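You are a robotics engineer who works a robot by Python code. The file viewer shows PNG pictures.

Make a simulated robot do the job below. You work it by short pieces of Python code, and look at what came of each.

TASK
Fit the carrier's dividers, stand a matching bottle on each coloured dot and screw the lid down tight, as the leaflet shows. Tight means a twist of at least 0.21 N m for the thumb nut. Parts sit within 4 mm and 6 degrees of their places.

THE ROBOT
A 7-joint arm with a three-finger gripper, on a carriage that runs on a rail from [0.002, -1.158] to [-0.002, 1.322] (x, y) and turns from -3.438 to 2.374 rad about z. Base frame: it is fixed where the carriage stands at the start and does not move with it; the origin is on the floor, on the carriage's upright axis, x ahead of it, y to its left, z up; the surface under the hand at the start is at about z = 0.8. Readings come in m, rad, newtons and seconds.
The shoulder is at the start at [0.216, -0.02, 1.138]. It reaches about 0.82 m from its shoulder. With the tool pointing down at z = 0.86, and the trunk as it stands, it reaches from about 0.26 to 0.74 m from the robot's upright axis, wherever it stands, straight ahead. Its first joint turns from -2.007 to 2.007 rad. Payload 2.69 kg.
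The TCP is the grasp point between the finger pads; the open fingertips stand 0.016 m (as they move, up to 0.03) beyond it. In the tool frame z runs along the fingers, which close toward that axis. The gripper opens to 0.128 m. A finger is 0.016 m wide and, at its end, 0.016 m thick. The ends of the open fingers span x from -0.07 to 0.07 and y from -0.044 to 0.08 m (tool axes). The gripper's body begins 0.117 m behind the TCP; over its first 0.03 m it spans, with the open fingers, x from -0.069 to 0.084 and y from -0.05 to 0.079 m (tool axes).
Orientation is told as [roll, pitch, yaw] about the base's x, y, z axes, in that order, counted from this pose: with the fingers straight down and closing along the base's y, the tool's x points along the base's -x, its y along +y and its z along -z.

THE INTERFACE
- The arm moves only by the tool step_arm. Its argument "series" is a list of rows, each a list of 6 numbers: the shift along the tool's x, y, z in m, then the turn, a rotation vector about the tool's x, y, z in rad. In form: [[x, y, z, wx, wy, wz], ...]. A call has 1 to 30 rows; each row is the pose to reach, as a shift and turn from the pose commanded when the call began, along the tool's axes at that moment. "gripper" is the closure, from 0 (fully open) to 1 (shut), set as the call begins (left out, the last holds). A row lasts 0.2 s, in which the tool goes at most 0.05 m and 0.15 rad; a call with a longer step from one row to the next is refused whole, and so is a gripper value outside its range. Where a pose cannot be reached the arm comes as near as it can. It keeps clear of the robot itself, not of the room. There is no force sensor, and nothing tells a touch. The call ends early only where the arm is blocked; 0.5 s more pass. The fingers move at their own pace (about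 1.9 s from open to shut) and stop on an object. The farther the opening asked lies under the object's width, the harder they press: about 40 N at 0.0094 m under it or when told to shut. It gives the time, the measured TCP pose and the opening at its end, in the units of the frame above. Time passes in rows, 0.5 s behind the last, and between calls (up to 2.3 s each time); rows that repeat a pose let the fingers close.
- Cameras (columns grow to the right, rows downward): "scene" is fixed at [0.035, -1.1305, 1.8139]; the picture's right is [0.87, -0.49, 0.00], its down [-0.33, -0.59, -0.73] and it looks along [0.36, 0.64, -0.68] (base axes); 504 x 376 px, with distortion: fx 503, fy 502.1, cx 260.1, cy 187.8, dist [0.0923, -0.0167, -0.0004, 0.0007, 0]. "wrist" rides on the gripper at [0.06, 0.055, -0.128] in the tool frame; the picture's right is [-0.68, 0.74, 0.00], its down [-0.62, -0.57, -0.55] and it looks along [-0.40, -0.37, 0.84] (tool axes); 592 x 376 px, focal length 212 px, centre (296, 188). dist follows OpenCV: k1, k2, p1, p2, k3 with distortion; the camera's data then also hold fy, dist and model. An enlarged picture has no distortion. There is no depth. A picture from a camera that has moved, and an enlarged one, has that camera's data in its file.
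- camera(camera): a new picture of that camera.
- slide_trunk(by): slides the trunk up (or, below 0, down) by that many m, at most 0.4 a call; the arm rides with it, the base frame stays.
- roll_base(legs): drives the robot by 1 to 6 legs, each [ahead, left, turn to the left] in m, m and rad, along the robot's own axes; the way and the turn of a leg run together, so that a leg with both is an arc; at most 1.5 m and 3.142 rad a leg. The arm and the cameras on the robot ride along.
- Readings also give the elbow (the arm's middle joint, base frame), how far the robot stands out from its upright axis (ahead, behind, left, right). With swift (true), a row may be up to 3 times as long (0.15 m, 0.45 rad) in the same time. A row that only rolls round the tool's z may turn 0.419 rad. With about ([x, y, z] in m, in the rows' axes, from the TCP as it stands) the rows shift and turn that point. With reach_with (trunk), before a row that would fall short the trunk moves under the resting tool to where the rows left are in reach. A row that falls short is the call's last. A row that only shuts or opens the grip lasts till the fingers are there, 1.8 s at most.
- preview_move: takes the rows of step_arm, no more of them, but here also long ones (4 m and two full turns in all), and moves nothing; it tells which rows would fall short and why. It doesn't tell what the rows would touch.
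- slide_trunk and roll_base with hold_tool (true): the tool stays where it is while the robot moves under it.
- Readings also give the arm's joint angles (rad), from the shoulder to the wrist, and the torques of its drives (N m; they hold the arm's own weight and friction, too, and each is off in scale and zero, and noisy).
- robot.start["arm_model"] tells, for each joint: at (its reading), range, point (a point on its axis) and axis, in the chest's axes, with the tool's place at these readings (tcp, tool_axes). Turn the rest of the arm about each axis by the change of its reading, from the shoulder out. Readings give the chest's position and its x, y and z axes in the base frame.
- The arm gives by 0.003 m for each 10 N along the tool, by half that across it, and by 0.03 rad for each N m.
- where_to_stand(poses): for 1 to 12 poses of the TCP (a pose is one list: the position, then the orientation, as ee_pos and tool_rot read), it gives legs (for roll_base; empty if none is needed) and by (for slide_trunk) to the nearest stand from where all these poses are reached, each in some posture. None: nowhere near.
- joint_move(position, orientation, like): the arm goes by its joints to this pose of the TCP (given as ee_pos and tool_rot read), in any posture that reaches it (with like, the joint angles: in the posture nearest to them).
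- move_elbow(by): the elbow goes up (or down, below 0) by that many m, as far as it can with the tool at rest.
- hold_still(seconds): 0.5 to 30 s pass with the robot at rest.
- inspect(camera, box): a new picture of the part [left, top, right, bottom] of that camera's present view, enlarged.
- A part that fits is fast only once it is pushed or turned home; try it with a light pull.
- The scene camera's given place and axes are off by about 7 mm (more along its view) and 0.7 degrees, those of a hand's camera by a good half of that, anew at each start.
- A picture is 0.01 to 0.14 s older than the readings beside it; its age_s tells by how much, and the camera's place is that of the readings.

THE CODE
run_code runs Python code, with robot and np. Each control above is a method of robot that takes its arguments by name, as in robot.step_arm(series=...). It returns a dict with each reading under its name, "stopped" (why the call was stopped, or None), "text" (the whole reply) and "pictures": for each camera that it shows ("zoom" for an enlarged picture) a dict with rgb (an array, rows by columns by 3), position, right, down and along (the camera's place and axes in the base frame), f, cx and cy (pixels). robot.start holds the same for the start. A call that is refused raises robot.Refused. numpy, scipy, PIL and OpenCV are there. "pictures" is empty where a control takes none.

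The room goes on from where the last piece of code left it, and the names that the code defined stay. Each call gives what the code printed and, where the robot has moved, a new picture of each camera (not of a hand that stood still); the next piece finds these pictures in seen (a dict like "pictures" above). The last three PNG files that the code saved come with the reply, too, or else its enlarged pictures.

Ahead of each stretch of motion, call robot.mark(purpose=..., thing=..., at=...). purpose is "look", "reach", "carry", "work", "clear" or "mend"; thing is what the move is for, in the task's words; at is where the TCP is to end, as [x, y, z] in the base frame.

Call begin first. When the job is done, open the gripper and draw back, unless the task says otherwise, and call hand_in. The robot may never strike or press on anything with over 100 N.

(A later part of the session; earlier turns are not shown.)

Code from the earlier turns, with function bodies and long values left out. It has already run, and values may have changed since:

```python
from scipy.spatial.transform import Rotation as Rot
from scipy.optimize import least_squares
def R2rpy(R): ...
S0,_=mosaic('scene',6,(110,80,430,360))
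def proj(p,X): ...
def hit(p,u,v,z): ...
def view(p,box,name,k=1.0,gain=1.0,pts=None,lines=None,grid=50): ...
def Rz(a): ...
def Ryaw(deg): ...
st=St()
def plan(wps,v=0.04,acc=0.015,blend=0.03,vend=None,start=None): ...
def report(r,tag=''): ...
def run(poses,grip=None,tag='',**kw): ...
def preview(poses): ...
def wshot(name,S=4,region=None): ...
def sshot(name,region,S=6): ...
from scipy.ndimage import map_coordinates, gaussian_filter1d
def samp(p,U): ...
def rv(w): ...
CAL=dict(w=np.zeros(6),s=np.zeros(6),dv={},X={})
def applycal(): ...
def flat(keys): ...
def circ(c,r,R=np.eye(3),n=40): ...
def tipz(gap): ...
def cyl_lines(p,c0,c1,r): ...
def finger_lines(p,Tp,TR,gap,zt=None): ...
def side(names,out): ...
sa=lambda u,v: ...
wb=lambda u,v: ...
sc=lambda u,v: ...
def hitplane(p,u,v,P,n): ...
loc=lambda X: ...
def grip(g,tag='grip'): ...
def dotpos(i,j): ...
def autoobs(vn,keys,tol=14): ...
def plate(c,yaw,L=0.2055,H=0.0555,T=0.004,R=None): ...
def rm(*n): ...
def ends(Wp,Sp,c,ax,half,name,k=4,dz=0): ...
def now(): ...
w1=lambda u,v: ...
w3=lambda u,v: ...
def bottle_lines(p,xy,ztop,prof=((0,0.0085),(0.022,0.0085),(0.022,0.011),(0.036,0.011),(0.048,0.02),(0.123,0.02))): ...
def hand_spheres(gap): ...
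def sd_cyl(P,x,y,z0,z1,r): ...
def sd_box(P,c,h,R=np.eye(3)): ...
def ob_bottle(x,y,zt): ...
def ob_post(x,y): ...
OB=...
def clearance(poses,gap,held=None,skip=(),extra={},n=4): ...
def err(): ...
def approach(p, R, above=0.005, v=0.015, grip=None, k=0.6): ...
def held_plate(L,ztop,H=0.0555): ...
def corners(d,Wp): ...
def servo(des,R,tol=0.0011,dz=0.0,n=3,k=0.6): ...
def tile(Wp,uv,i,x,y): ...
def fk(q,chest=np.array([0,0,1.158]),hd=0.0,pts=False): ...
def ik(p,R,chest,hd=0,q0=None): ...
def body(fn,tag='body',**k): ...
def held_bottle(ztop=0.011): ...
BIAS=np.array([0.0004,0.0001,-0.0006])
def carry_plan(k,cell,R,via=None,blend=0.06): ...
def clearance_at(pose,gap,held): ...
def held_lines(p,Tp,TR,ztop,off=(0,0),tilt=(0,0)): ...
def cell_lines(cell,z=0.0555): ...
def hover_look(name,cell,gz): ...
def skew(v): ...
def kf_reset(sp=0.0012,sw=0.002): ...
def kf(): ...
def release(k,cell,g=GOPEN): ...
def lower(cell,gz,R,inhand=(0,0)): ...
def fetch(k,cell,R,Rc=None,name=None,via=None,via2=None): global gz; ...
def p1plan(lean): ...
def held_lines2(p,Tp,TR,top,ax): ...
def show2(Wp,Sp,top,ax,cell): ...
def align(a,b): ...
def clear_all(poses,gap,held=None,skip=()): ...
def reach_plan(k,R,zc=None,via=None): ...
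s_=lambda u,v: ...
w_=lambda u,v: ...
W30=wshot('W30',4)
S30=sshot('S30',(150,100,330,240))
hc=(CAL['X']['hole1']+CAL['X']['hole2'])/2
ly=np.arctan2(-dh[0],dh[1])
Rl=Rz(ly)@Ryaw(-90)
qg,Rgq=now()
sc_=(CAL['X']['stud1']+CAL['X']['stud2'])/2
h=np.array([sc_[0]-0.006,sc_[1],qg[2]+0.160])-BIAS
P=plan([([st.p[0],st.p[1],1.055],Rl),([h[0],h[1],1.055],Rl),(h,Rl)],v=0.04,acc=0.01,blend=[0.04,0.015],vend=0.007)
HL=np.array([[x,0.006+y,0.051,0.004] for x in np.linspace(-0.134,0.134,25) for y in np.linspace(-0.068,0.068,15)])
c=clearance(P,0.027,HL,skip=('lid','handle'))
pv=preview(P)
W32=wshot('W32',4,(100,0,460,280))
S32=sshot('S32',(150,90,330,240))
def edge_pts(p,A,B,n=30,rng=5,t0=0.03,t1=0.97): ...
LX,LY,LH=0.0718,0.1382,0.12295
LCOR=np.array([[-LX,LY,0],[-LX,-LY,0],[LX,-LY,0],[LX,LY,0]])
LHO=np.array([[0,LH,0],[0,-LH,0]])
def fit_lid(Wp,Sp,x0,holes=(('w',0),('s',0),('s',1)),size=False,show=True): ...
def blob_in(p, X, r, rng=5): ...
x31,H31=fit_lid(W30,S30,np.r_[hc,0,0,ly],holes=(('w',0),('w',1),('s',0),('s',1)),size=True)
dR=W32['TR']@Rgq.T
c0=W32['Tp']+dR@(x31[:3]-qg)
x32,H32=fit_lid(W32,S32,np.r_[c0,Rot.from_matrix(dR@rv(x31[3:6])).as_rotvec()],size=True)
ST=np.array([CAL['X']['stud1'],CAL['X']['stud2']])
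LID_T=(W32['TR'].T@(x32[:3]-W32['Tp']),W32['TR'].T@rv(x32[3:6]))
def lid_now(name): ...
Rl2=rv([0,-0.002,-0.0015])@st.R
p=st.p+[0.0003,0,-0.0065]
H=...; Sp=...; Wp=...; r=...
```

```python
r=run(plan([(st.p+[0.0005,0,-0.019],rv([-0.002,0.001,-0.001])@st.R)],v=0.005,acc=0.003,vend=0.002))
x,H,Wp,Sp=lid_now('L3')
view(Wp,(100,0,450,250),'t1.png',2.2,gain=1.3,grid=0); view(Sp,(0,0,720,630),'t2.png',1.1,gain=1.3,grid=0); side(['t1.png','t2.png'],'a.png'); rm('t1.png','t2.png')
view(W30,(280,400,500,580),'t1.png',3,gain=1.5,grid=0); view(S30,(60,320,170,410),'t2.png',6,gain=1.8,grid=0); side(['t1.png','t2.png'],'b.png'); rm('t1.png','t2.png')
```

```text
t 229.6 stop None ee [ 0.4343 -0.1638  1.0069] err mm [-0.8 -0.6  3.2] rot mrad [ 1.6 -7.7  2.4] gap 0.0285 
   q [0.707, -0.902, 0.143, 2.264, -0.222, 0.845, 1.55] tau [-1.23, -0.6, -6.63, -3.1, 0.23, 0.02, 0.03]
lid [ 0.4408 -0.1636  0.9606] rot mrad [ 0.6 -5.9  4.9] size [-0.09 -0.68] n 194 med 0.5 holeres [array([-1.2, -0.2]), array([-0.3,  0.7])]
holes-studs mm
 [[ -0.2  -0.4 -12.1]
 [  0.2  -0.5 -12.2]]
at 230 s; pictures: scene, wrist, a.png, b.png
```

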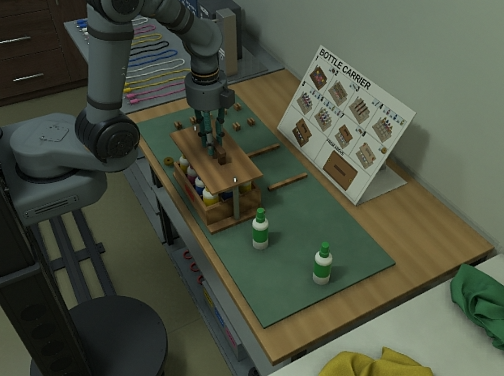

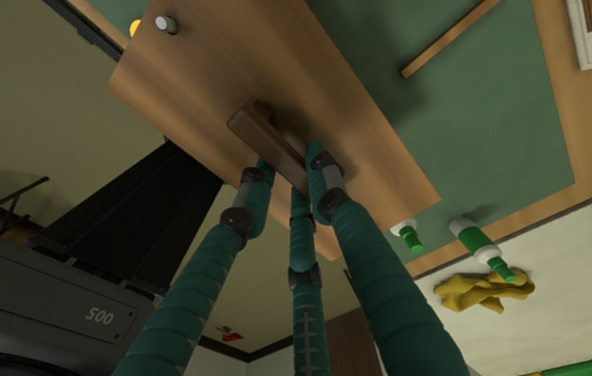

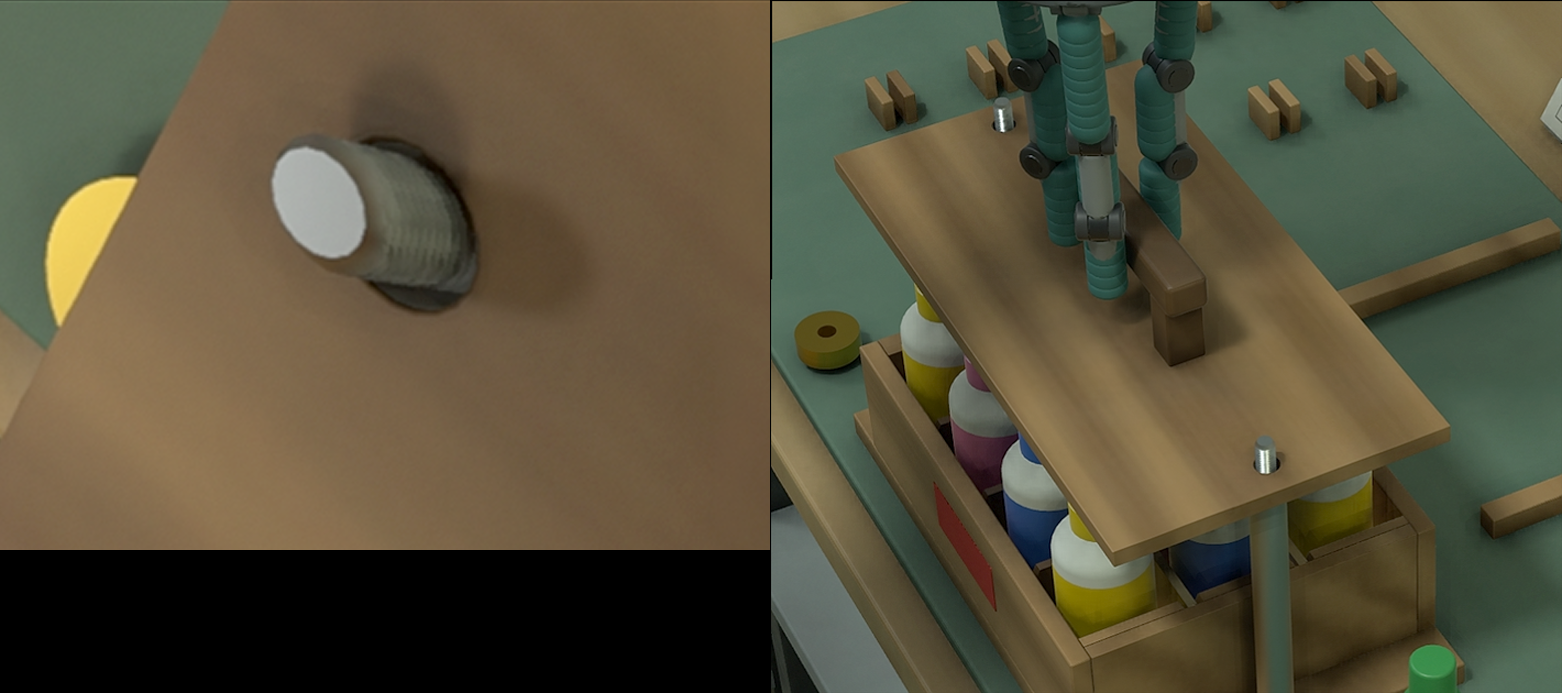

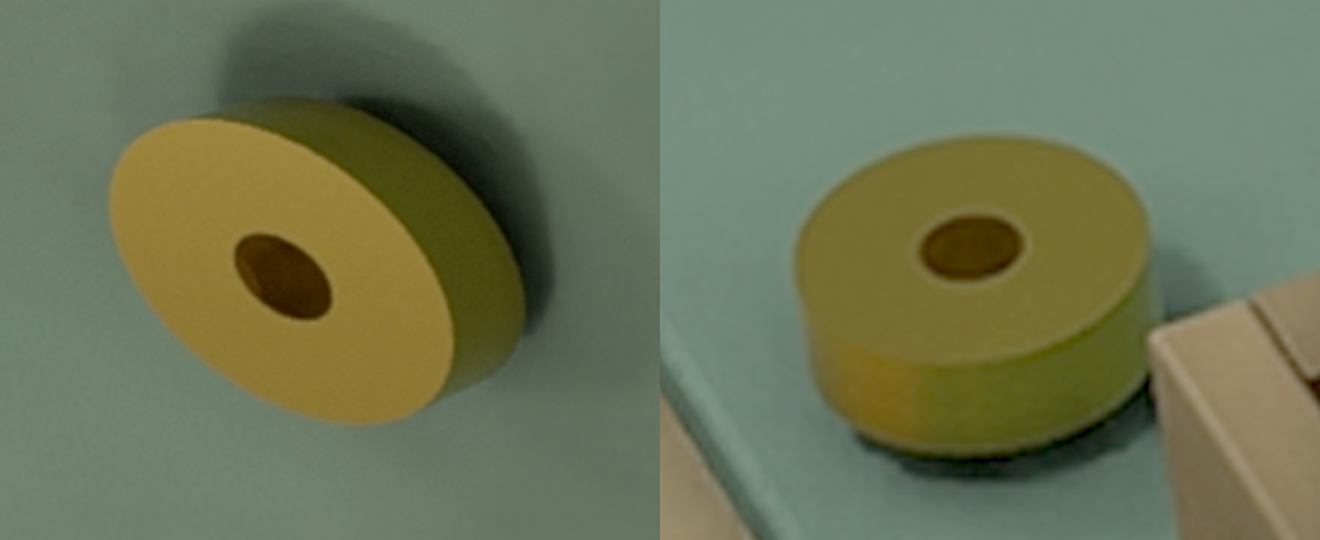

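```python
LIDC=x[:3].copy()
for k in('lid','handle'): del OB[k]
OB['lid']=lambda P:sd_box(P,LIDC-[0,0,0.004],np.array([0.072,0.1382,0.004]),Rz(0.004))
OB['handle']=lambda P:sd_box(P,LIDC+[0,0,0.0215],np.array([0.0085,0.06,0.0215]),Rz(0.004))
def hand_spheres(gap):
    R=gap/2+0.008; zt=tipz(gap); S=[]
    for a in np.radians([90,210,330]):
        e=np.array([np.cos(a),np.sin(a),0]); Z=np.array([0,0,1.])
        for d in np.arange(0.008,0.076,0.006): S.append([*(R*e+Z*(zt-d)),0.008])
        for d in (0.04,0.052,0.064,0.075): S.append([*((R+0.007)*e+Z*(zt-d)),0.0105])
        for t in np.linspace(0,1,6): S.append([*((1-t)*((R+0.003)*e+Z*(zt-0.075))+t*(0.03*e-0.117*Z)),0.01])
    for a in np.linspace(0,2*np.pi,60,endpoint=False):
        for z in(-0.119,-0.135,-0.15,-0.175): S.append([0.049*np.cos(a),0.049*np.sin(a),z,0.002])
    for z in(-0.14,-0.165): S.append([0.062,0.057,z,0.026])
    return np.array(S)
NA=CAL['X']['nutA'].copy(); NB=CAL['X']['nutB'].copy()
Rn=Ryaw(0)
for N in(NA,NB):
    P=plan([([st.p[0],st.p[1],1.055],st.R),([N[0],N[1]+0.004,1.04],Rn),([N[0],N[1]+0.004,0.90],Rn),([N[0],N[1],0.8465],Rn)],v=0.048,acc=0.016,blend=[0.03,0.04,0.02],vend=0.007)
    print(N,preview(P),clearance(P,0.044),len(P))
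    q,e=ik(P[-1][0],Rn,np.array([0,-0.117,1.157]),q0=st.last['joint angles']); print(q,e)
```

```text
[0.3679 0.0265 0.8248] every row is in reach [('lid', 3.8, 19), ('handle', 4.0, 0), ('in11', 30.6, 0), ('in12', 30.7, 0), ('in01', 34.5, 0)] 20
[ 0.5042 -1.4145  0.7045  2.3071 -0.0374  0.1502  0.8723] 9.40912691315084e-06
[0.4639 0.0248 0.8248] every row is in reach [('lid', 3.0, 19), ('handle', 3.9, 1), ('post1', 13.9, 19), ('in11', 30.6, 0), ('in12', 30.7, 0)] 20
[ 0.4519 -1.1272  0.7839  2.0271 -0.0963  0.3823  0.5786] 5.499597023647153e-06
at 230 s; pictures: scene, wrist
```

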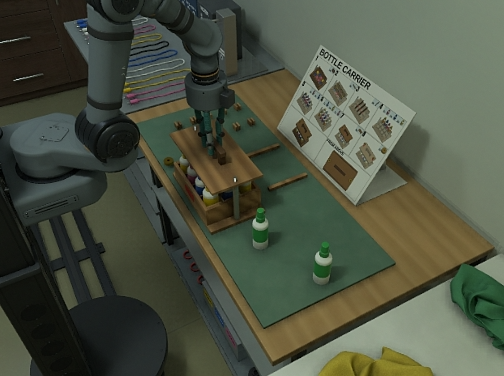

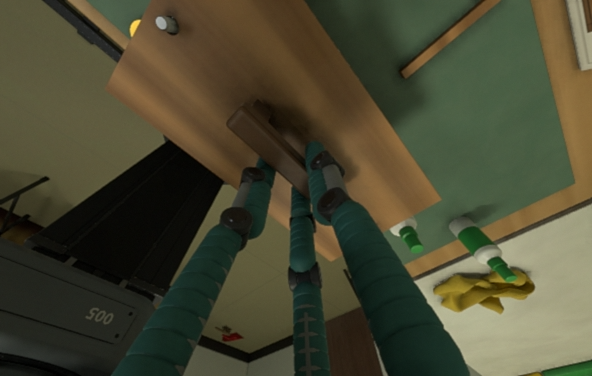

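```python
robot.mark(purpose='clear',thing='lid',at=[0.435,-0.163,1.05])
GN=1-0.045/0.128
r=run([(st.p+[-0.001,0,0.003],st.R.copy())],grip=GN,tag='open')
robot.mark(purpose='reach',thing='first thumb nut',at=[float(NA[0]),float(NA[1]),0.8465])
g=np.array([NA[0],NA[1]+0.001,0.8525])-BIAS
P=plan([([st.p[0],st.p[1],1.06],st.R),([g[0],g[1]+0.008,1.05],Rn),([g[0],g[1]+0.006,0.90],Rn),(g,Rn)],v=0.048,acc=0.014,blend=[0.025,0.04,0.02],vend=0.006)
c=clearance(P,0.045); print(c,preview(P)); assert c[0][1]>3
r=run(P); kf()
W33=wshot('W33',6,(220,90,380,240)); S33=sshot('S33',(130,100,215,185)); applycal()
def nut_lines(p,c,R=np.eye(3)): 
    c=np.array(c); a=R[:,2]
    return [circ(c,0.014,R),circ(c,0.0041,R),circ(c-a*0.01,0.014,R)]
view(W33,(0,0,960,900),'t1.png',0.85,gain=1.3,grid=0,lines=nut_lines(W33,NA)+finger_lines(W33,W33['Tp'],W33['TR'],0.045)); view(S33,(0,0,510,510),'t2.png',1.5,gain=1.5,grid=0,lines=finger_lines(S33,W33['Tp'],W33['TR'],0.045)); side(['t1.png','t2.png'],'a.png'); rm('t1.png','t2.png'); print(W33['Tp'])
```

```text
open t 230.3 stop None ee [ 0.4326 -0.1624  1.0067] err mm [-1.5  0.8 -0. ] rot mrad [-3.5 -3.7  2.4] gap 0.0452 
   q [0.7, -0.904, 0.141, 2.269, -0.232, 0.846, 1.566] tau [-1.19, -0.19, -8.77, -4.75, -0.03, 0.02, 0.02]
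[('handle', 5.3, 0), ('lid', 10.2, 20), ('in11', 33.4, 0), ('in12', 33.5, 0), ('in01', 36.1, 0)] every row is in reach
 t 234.9 stop None ee [0.3664 0.0284 0.8536] err mm [-1.1  1.   0.5] rot mrad [-1.  1.  0.] gap 0.0452 
   q [0.518, -1.426, 0.686, 2.304, -0.04, 0.176, 0.867] tau [-0.56, -0.16, -12.25, -2.16, 0.07, -0.01, 0.02]
   kf [-0.4  0.3  0.3  0.   0.5  0.1]
[0.3664 0.0289 0.8536]
at 235 s; pictures: scene, wrist, a.png
```

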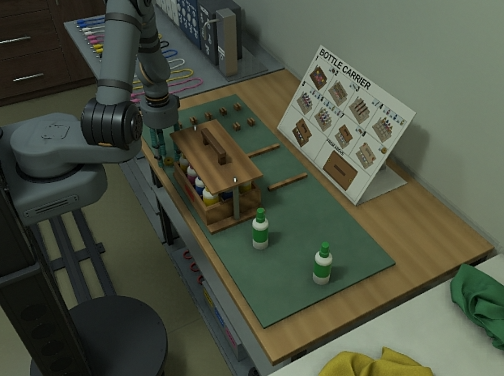

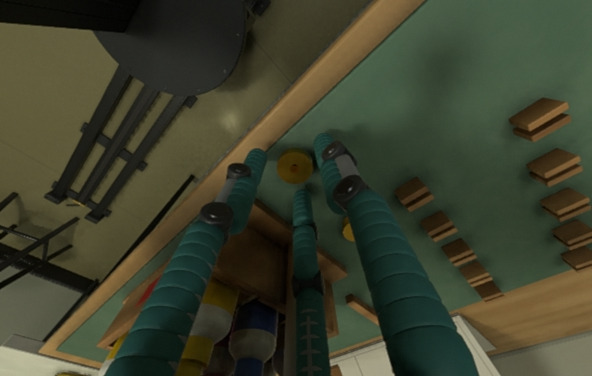

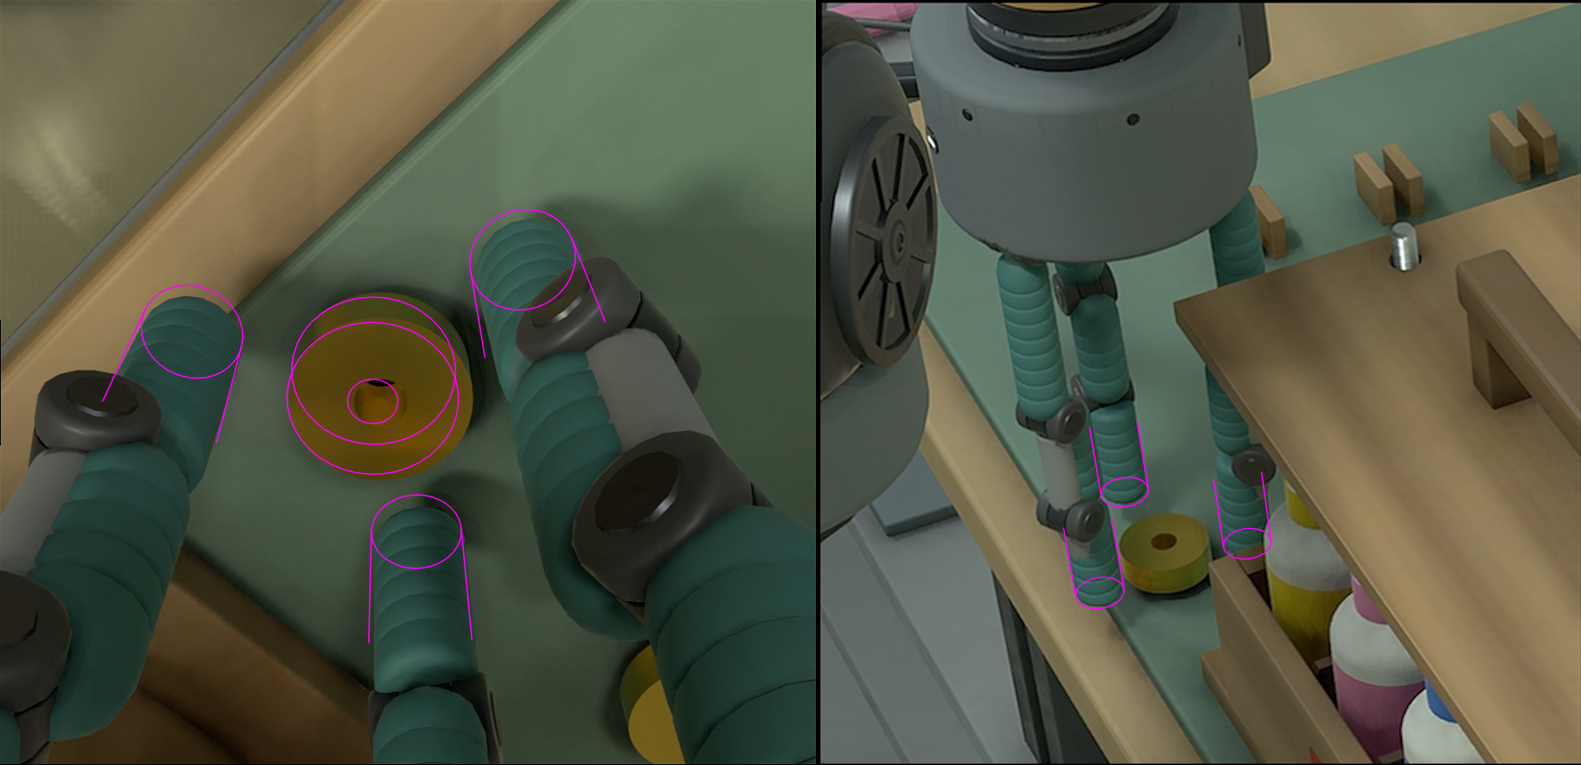

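```python
q,_=now(); des=np.array([0.3686,0.0278,0.8458]); e=q-st.p
r=run(plan([(des-0.5*e-0.5*BIAS,Rn)],v=0.004,acc=0.003)); q,_=now(); print((q-des)*1000)
if abs(q[2]-des[2])<0.0016:
    r=grip(1-0.023/0.128); qn,Rqn=now(); print(qn,R2rpy(Rqn))
W34=wshot('W34',6,(240,110,350,220)); S34=sshot('S34',(130,100,215,185)); applycal()
view(W34,(0,0,660,660),'t1.png',1.15,gain=1.5,grid=0); view(S34,(0,0,510,510),'t2.png',1.5,gain=1.5,grid=0); side(['t1.png','t2.png'],'a.png'); rm('t1.png','t2.png')
```

```text
t 235.8 stop None ee [0.3683 0.0275 0.8457] err mm [-0.5  0.4 -0.3] rot mrad [ 1.  1. -0.] gap 0.0452 
   q [0.524, -1.424, 0.714, 2.297, -0.031, 0.154, 0.866] tau [-0.97, -0.33, -12.69, -1.86, -0.04, 0.0, 0.05]
[-0.4428 -0.0253 -0.3767]
grip t 237.0 stop None ee [0.3669 0.0274 0.8455] err mm [-1.9  0.3 -0.5] rot mrad [ 1.  1. -0.] gap 0.0285 
   q [0.525, -1.426, 0.712, 2.3, -0.033, 0.15, 0.867] tau [-0.82, 0.16, -12.24, -1.82, 0.09, 0.05, -0.04]
[0.3669 0.0273 0.8459] [0.0007 0.0011 0.0004]
at 237 s; pictures: scene, wrist, a.png
```

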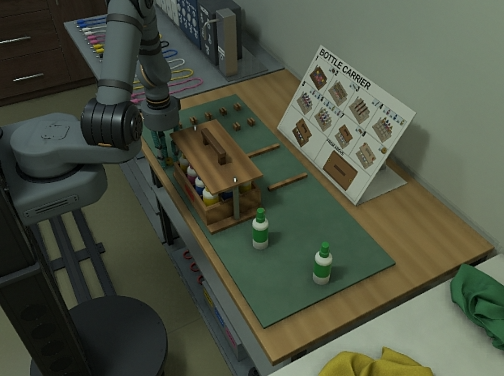

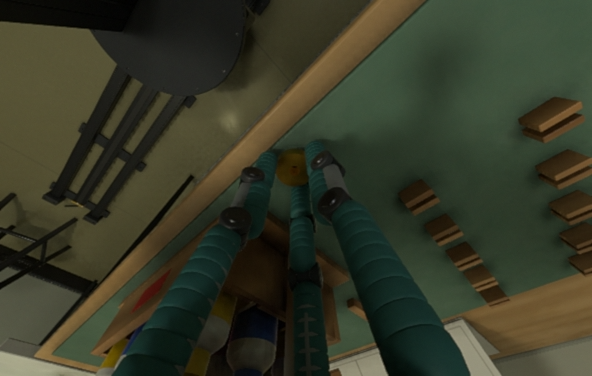

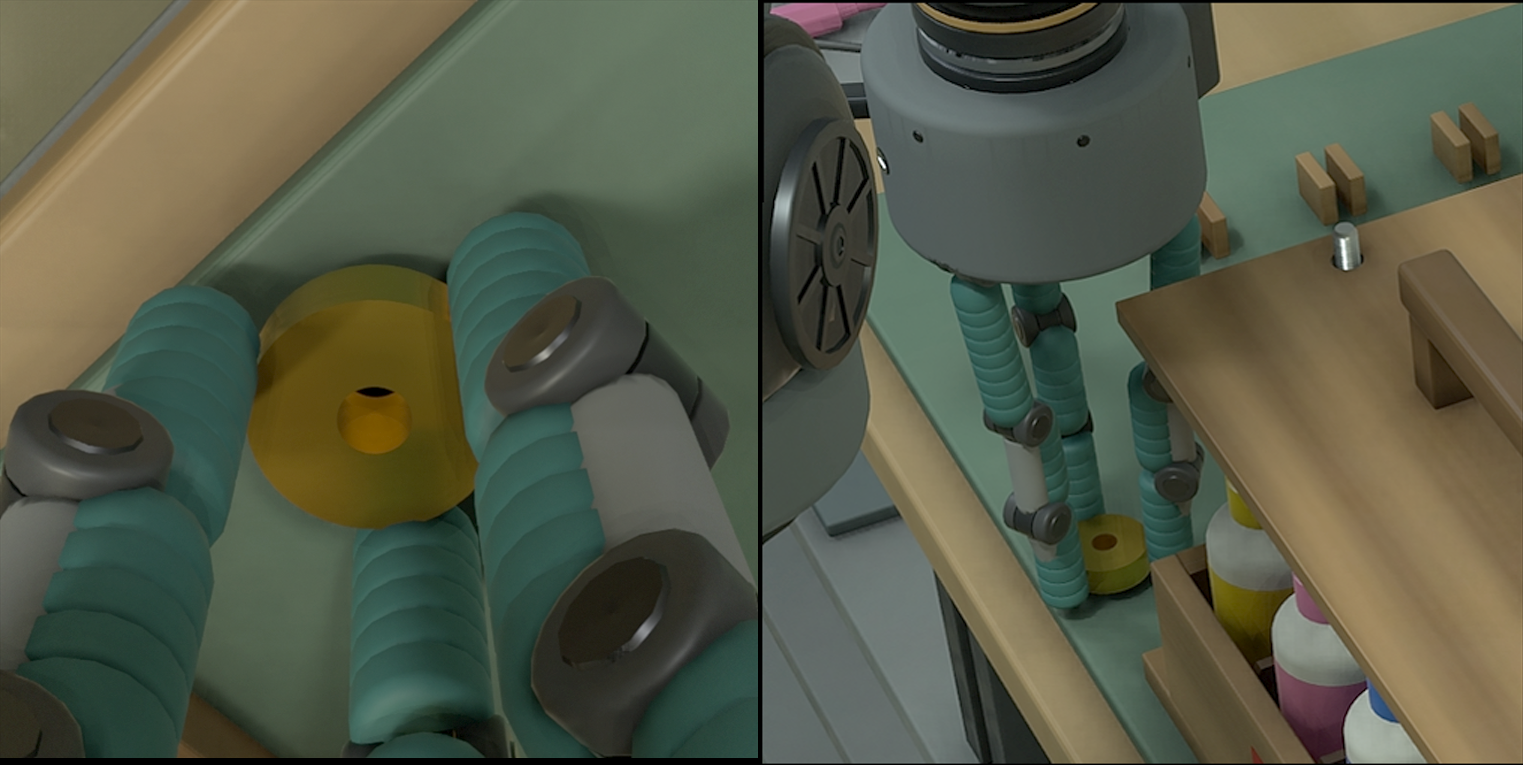

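```python
NZ=qn[2]-NA[2]
robot.mark(purpose='carry',thing='first thumb nut',at=[float(ST[1][0]),float(ST[1][1]),1.005])
Y0=143; Rs=Ryaw(Y0)
h=ST[1]+[0,0,0.005+NZ+0.014]-BIAS
P=plan([([st.p[0],st.p[1]+0.006,0.90],Rn),([st.p[0],st.p[1]+0.006,1.03],Ryaw(25)),([0.385,-0.20,1.04],Ryaw(110)),([h[0],h[1],1.035],Rs),(h,Rs)],v=0.045,acc=0.012,blend=[0.02,0.04,0.05,0.015],vend=0.006)
HN=np.array([[0.011*np.cos(a),0.011*np.sin(a),NZ+0.009,0.005] for a in np.linspace(0,2*np.pi,10,endpoint=False)])
c=clearance(P,0.029,HN); pv=preview(P); print(c,pv,len(P)); assert pv.startswith('every')
r=run(P); kf()
def nut_look(name,stud,gain=1.4):
    Wp=wshot(name,6,(240,110,350,220)); u,v=proj(dict(S0,f=503,cx=260.1,cy=187.8),stud); Sp=sshot(name+'s',(int(u)-22,int(v)-26,int(u)+22,int(v)+16)); applycal()
    return Wp,Sp
def nut_show(Wp,Sp,c,stud,lines=True):
    L=[circ(c,0.015,Wp['TR']),circ(c,0.0041,Wp['TR']),circ(stud,0.0032)] if lines else None
    view(Wp,(0,0,660,660),'t1.png',1.1,gain=1.4,grid=0,lines=L); view(Sp,(0,0,264,252),'t2.png',2.9,gain=1.4,grid=0,lines=L); side(['t1.png','t2.png'],'a.png'); rm('t1.png','t2.png')
Wp,Sp=nut_look('N1',ST[1]); c=Wp['Tp']+Wp['TR']@[0,0,NZ]; print((c-ST[1])*1000); nut_show(Wp,Sp,c,ST[1])
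```

```text
[('lid', 6.4, 0), ('post2', 7.3, 23), ('handle', 12.1, 17), ('in13', 39.6, 23), ('post1', 42.6, 0)] every row is in reach 24
 t 242.3 stop None ee [ 0.4414 -0.2872  1.0128] err mm [ 0.6 -1.1 -0.7] rot mrad [-0.6 -0.8 -5.8] gap 0.0285 
   q [1.103, -0.99, 0.284, 2.023, -0.26, 0.972, -2.85] tau [-1.14, 0.49, -10.41, -5.1, 0.02, 0.16, -0.06]
   kf [ 0.  -0.1  0.1 -0.1 -0.  -0.6]
[ 0.5643 -1.0973 19.2225]
at 242 s; pictures: scene, wrist, a.png
```

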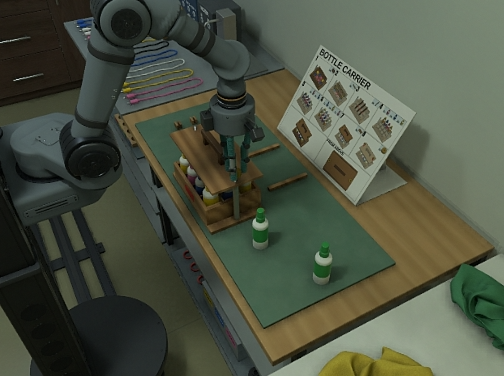

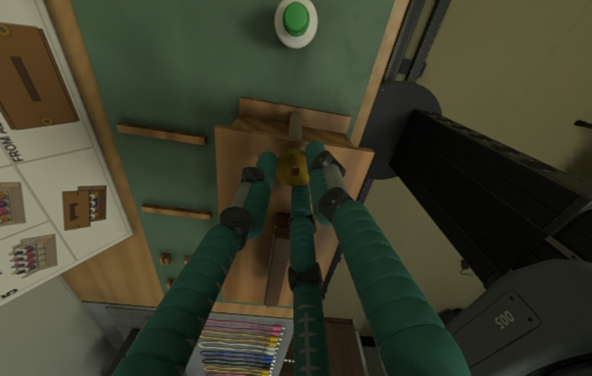

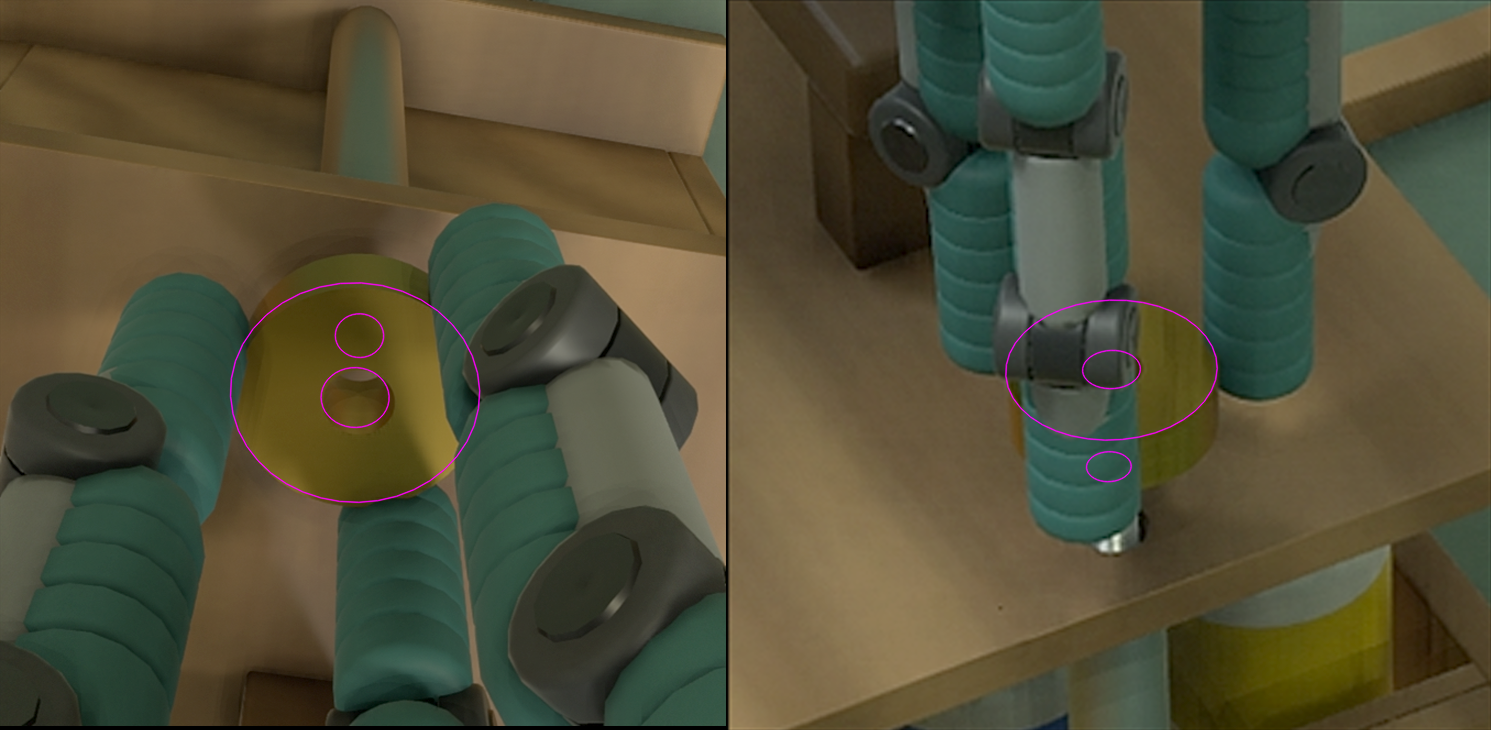

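```python
c_w=np.array([361/1.1,403/1.1]); 
print('wrist ray at model height',(hit(Wp,*c_w,c[2])-ST[1])*1000,'; 1 mm higher',(hit(Wp,*c_w,c[2]+0.001)-ST[1])*1000)
def post_lines(p,s): return cyl_lines(p,[s[0],s[1],0.822],[s[0],s[1],0.9526],0.008)+[circ([s[0],s[1],0.822],0.008),circ([s[0],s[1],0.9606],0.004)]
def lid_lines(): 
    C=x[:3]+LCOR@rv(x[3:6]).T; return [np.r_[C,C[:1]],np.r_[C,C[:1]]-[0,0,0.008]]
c2=hit(Wp,*c_w,c[2]+0.0005)
for p,n,box,k in((Wp,'t1.png',(180,0,480,480),1.7),(Sp,'t2.png',(70,80,200,250),4.8)):
    view(p,box,n,k,gain=1.5,grid=0,lines=post_lines(p,ST[1])+lid_lines()+[circ(c2,0.015),circ(c2,0.0041),circ(c2-[0,0,0.0095],0.015)])
side(['t1.png','t2.png'],'a.png'); rm('t1.png','t2.png')
```

```text
wrist ray at model height [-0.251  -0.5311 19.2225] ; 1 mm higher [-0.1672 -1.0764 20.2225]
at 242 s; pictures: a.png
```

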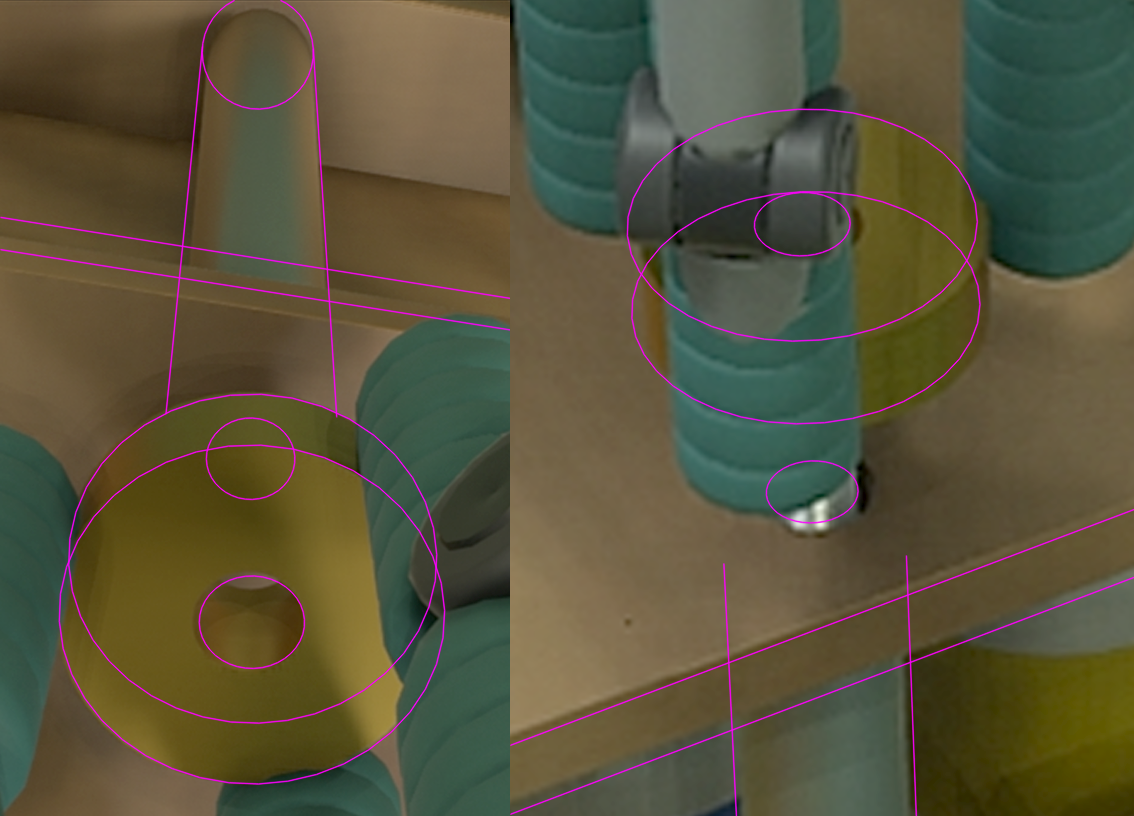

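```python
des=ST[1][:2]+[0.0005,0.0010]
q,_=now(); e=q-st.p
r=run(plan([(np.r_[des-0.6*e[:2],st.p[2]-0.003],Rs)],v=0.003,acc=0.002)); q,_=now(); print('off',(q[:2]-des)*1000,'nut bottom above tip',(q[2]-NZ-0.014-ST[1][2])*1000)
if np.abs(q[:2]-des).max()<0.0009:
    r=run(plan([(st.p+[0,0,-0.007],Rs)],v=0.002,acc=0.002)); q,_=now(); print('off',(q[:2]-des)*1000,'nut bottom above tip',(q[2]-NZ-0.014-ST[1][2])*1000)
Wp,Sp=nut_look('N2',ST[1]); c=Wp['Tp']+Wp['TR']@[0,0,NZ]; nut_show(Wp,Sp,c,ST[1],lines=False)
```

```text
t 242.9 stop None ee [ 0.4408 -0.2841  1.009 ] err mm [-0.3  0.4 -1.5] rot mrad [-2.2  0.4  3.2] gap 0.0285 
   q [1.1, -0.997, 0.29, 2.035, -0.255, 0.953, -2.843] tau [-0.88, 0.08, -11.15, -4.84, 0.13, 0.01, -0.02]
off [-0.6758  0.9054] nut bottom above tip 1.460684921608224
at 243 s; pictures: scene, wrist, a.png
```

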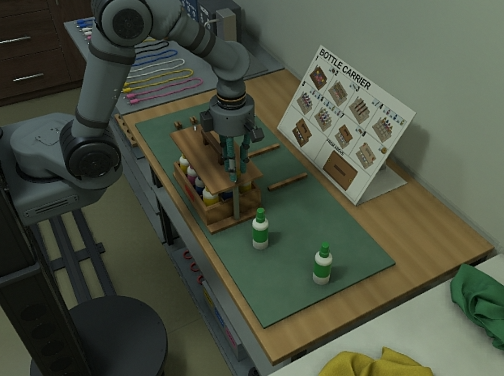

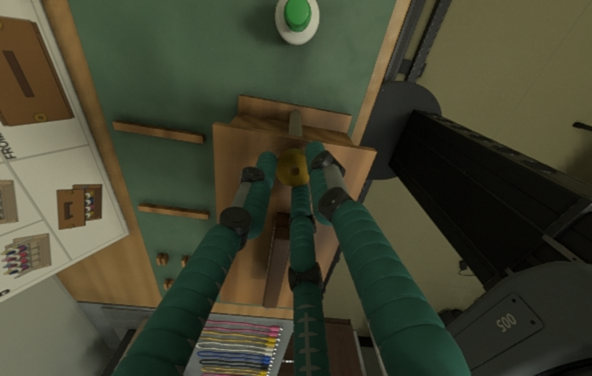

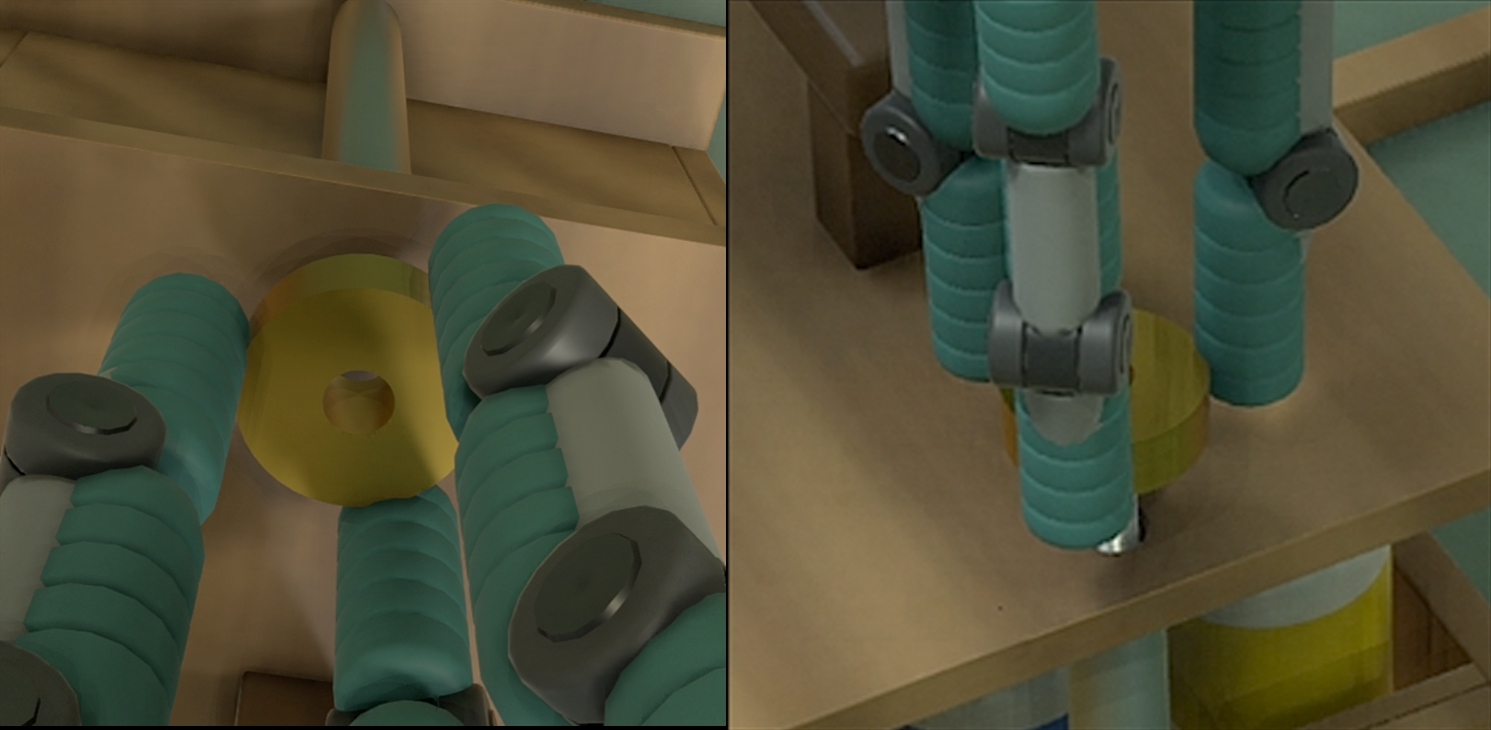

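```python
r=run(plan([(st.p+[0.0004,-0.0005,-0.001],Rs),(st.p+[0.0004,-0.0005,-0.0065],Rs)],v=0.002,acc=0.002,blend=0.0005)); q,_=now(); print('off',(q[:2]-des)*1000,'nut bottom above tip',(q[2]-NZ-0.014-ST[1][2])*1000)
Wp,Sp=nut_look('N3',ST[1]); c=Wp['Tp']+Wp['TR']@[0,0,NZ]; nut_show(Wp,Sp,c,ST[1],lines=False)
```

```text
t 244.1 stop None ee [ 0.4411 -0.2861  1.0021] err mm [-0.4 -1.1 -1.9] rot mrad [-4.4  0.8  1.2] gap 0.0285 
   q [1.103, -1.0, 0.304, 2.046, -0.25, 0.925, -2.833] tau [-2.14, -0.4, -10.92, -5.46, 0.45, 0.03, -0.02]
off [-0.1918 -0.5678] nut bottom above tip -5.5769137586333395
at 244 s; pictures: scene, wrist, a.png
```

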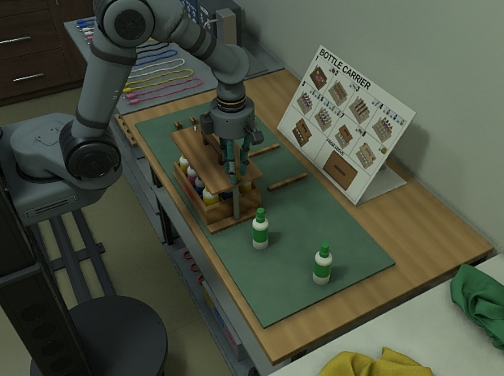

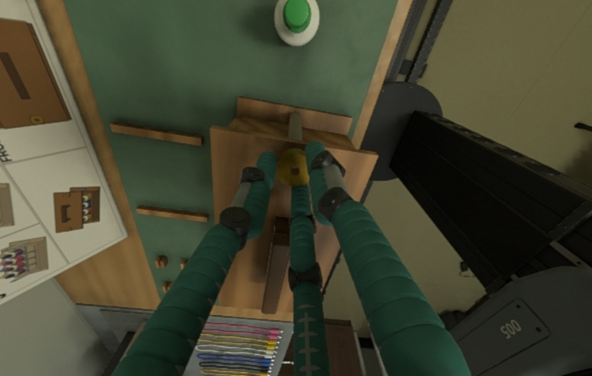

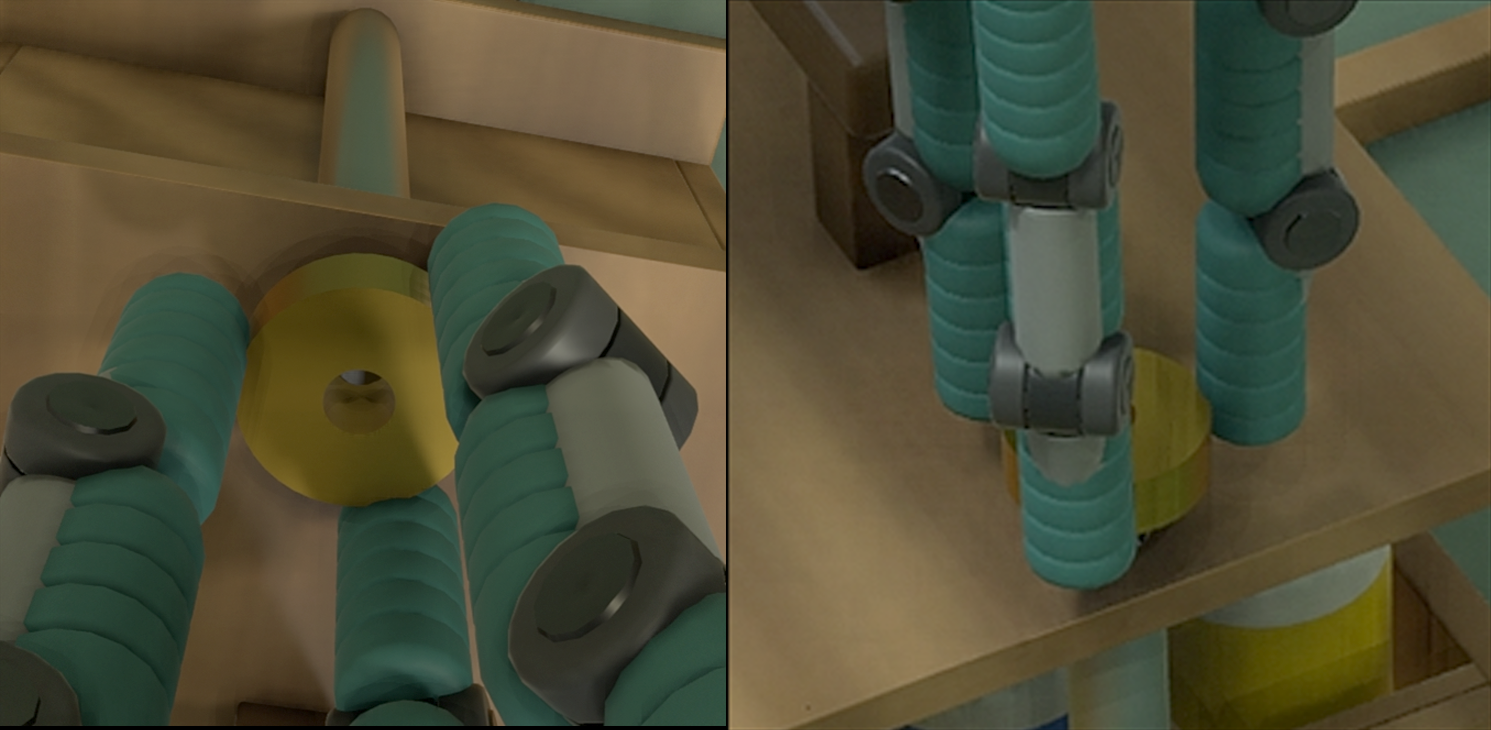

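```python
r=run(plan([(st.p+[0,0,-0.004],Rs)],v=0.002,acc=0.002)); q,_=now(); print('off',(q[:2]-des)*1000,'nut top above lid',(q[2]-NZ-0.9606)*1000)
Wp,Sp=nut_look('N4',ST[1]); c=Wp['Tp']+Wp['TR']@[0,0,NZ]; nut_show(Wp,Sp,c,ST[1],lines=False)
```

```text
t 244.7 stop None ee [ 0.4403 -0.2857  1.0015] err mm [-1.2 -0.7  1.5] rot mrad [-4.4  0.8  1.2] gap 0.0285 
   q [1.103, -0.998, 0.309, 2.046, -0.248, 0.918, -2.831] tau [-1.9, -0.67, -9.09, -4.38, 0.78, -0.24, -0.09]
off [-0.4307 -0.7481] nut top above lid 19.441275390366663
at 245 s; pictures: scene, wrist, a.png
```

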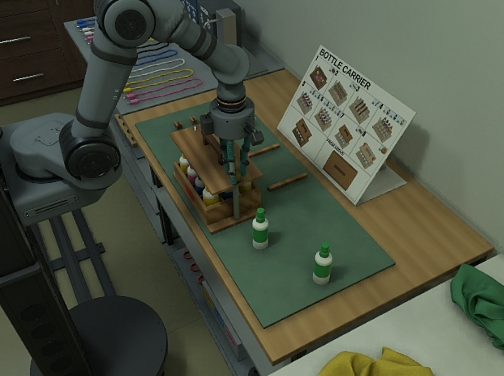

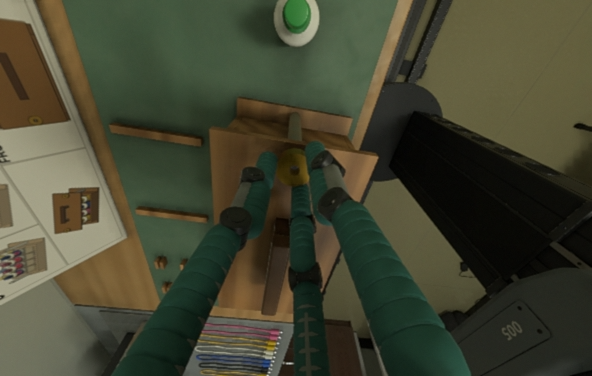

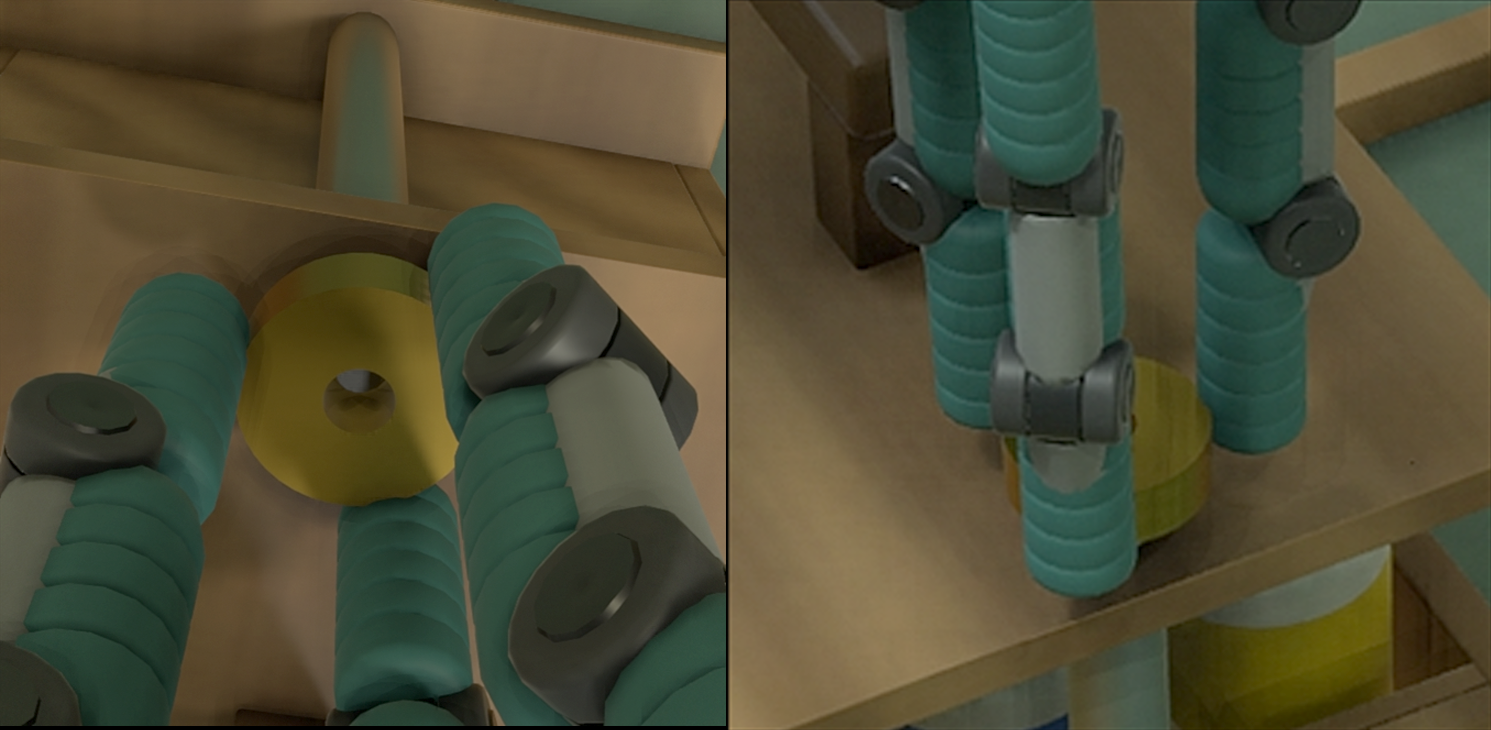

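```python
robot.mark(purpose='work',thing='first thumb nut',at=[float(ST[1][0]),float(ST[1][1]),0.996])
def roll(ang,shift=(0,0,0),grip=None,step=0.4,tag='roll'):
    # turn about the tool's own z (ang>0: clockwise from above); the small shift is made in the gentle first row
    sg=np.sign(ang); A=abs(ang); sh=np.array(shift,float)
    if A<=0.14: inc=[A]
    else:
        f=min(0.12,A/2); l=min(0.15,(A-f)/2) if A>0.6 else 0; n=int(np.ceil((A-f-l)/step)); inc=[f]+[(A-f-l)/n]*n+([l] if l else [])
    th=np.cumsum(inc)*sg; s=[float(v) for v in st.R.T@sh]
    a=dict(series=[s+[0.,0.,float(t)] for t in th])
    if grip is not None: a['gripper']=float(grip)
    r=robot.step_arm(**a); st.p=st.p+sh; st.R=st.R@Rz(ang); report(r,tag)
    if r['stopped']: print(r['text'])
    return r
r=roll(np.pi,shift=(0.0006,0,0)); q,_=now(); print('off',(q[:2]-ST[1][:2])*1000,'nut top above lid',(q[2]-NZ-0.9606)*1000)
Wp,Sp=nut_look('N5',ST[1]); c=Wp['Tp']+Wp['TR']@[0,0,NZ]; nut_show(Wp,Sp,c,ST[1],lines=False)
```

```text
roll t 247.1 stop None ee [ 0.4406 -0.2855  1.0015] err mm [-1.5 -0.5  1.5] rot mrad [-5.4  2.8  4.8] gap 0.0285 
   q [0.895, -0.721, 0.241, 2.154, -0.236, 0.874, 0.251] tau [-2.44, -0.24, -8.8, -4.77, 0.77, -0.52, 0.02]
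off [-0.1678  0.2408] nut top above lid 19.403749913954883
at 247 s; pictures: scene, wrist, a.png
```

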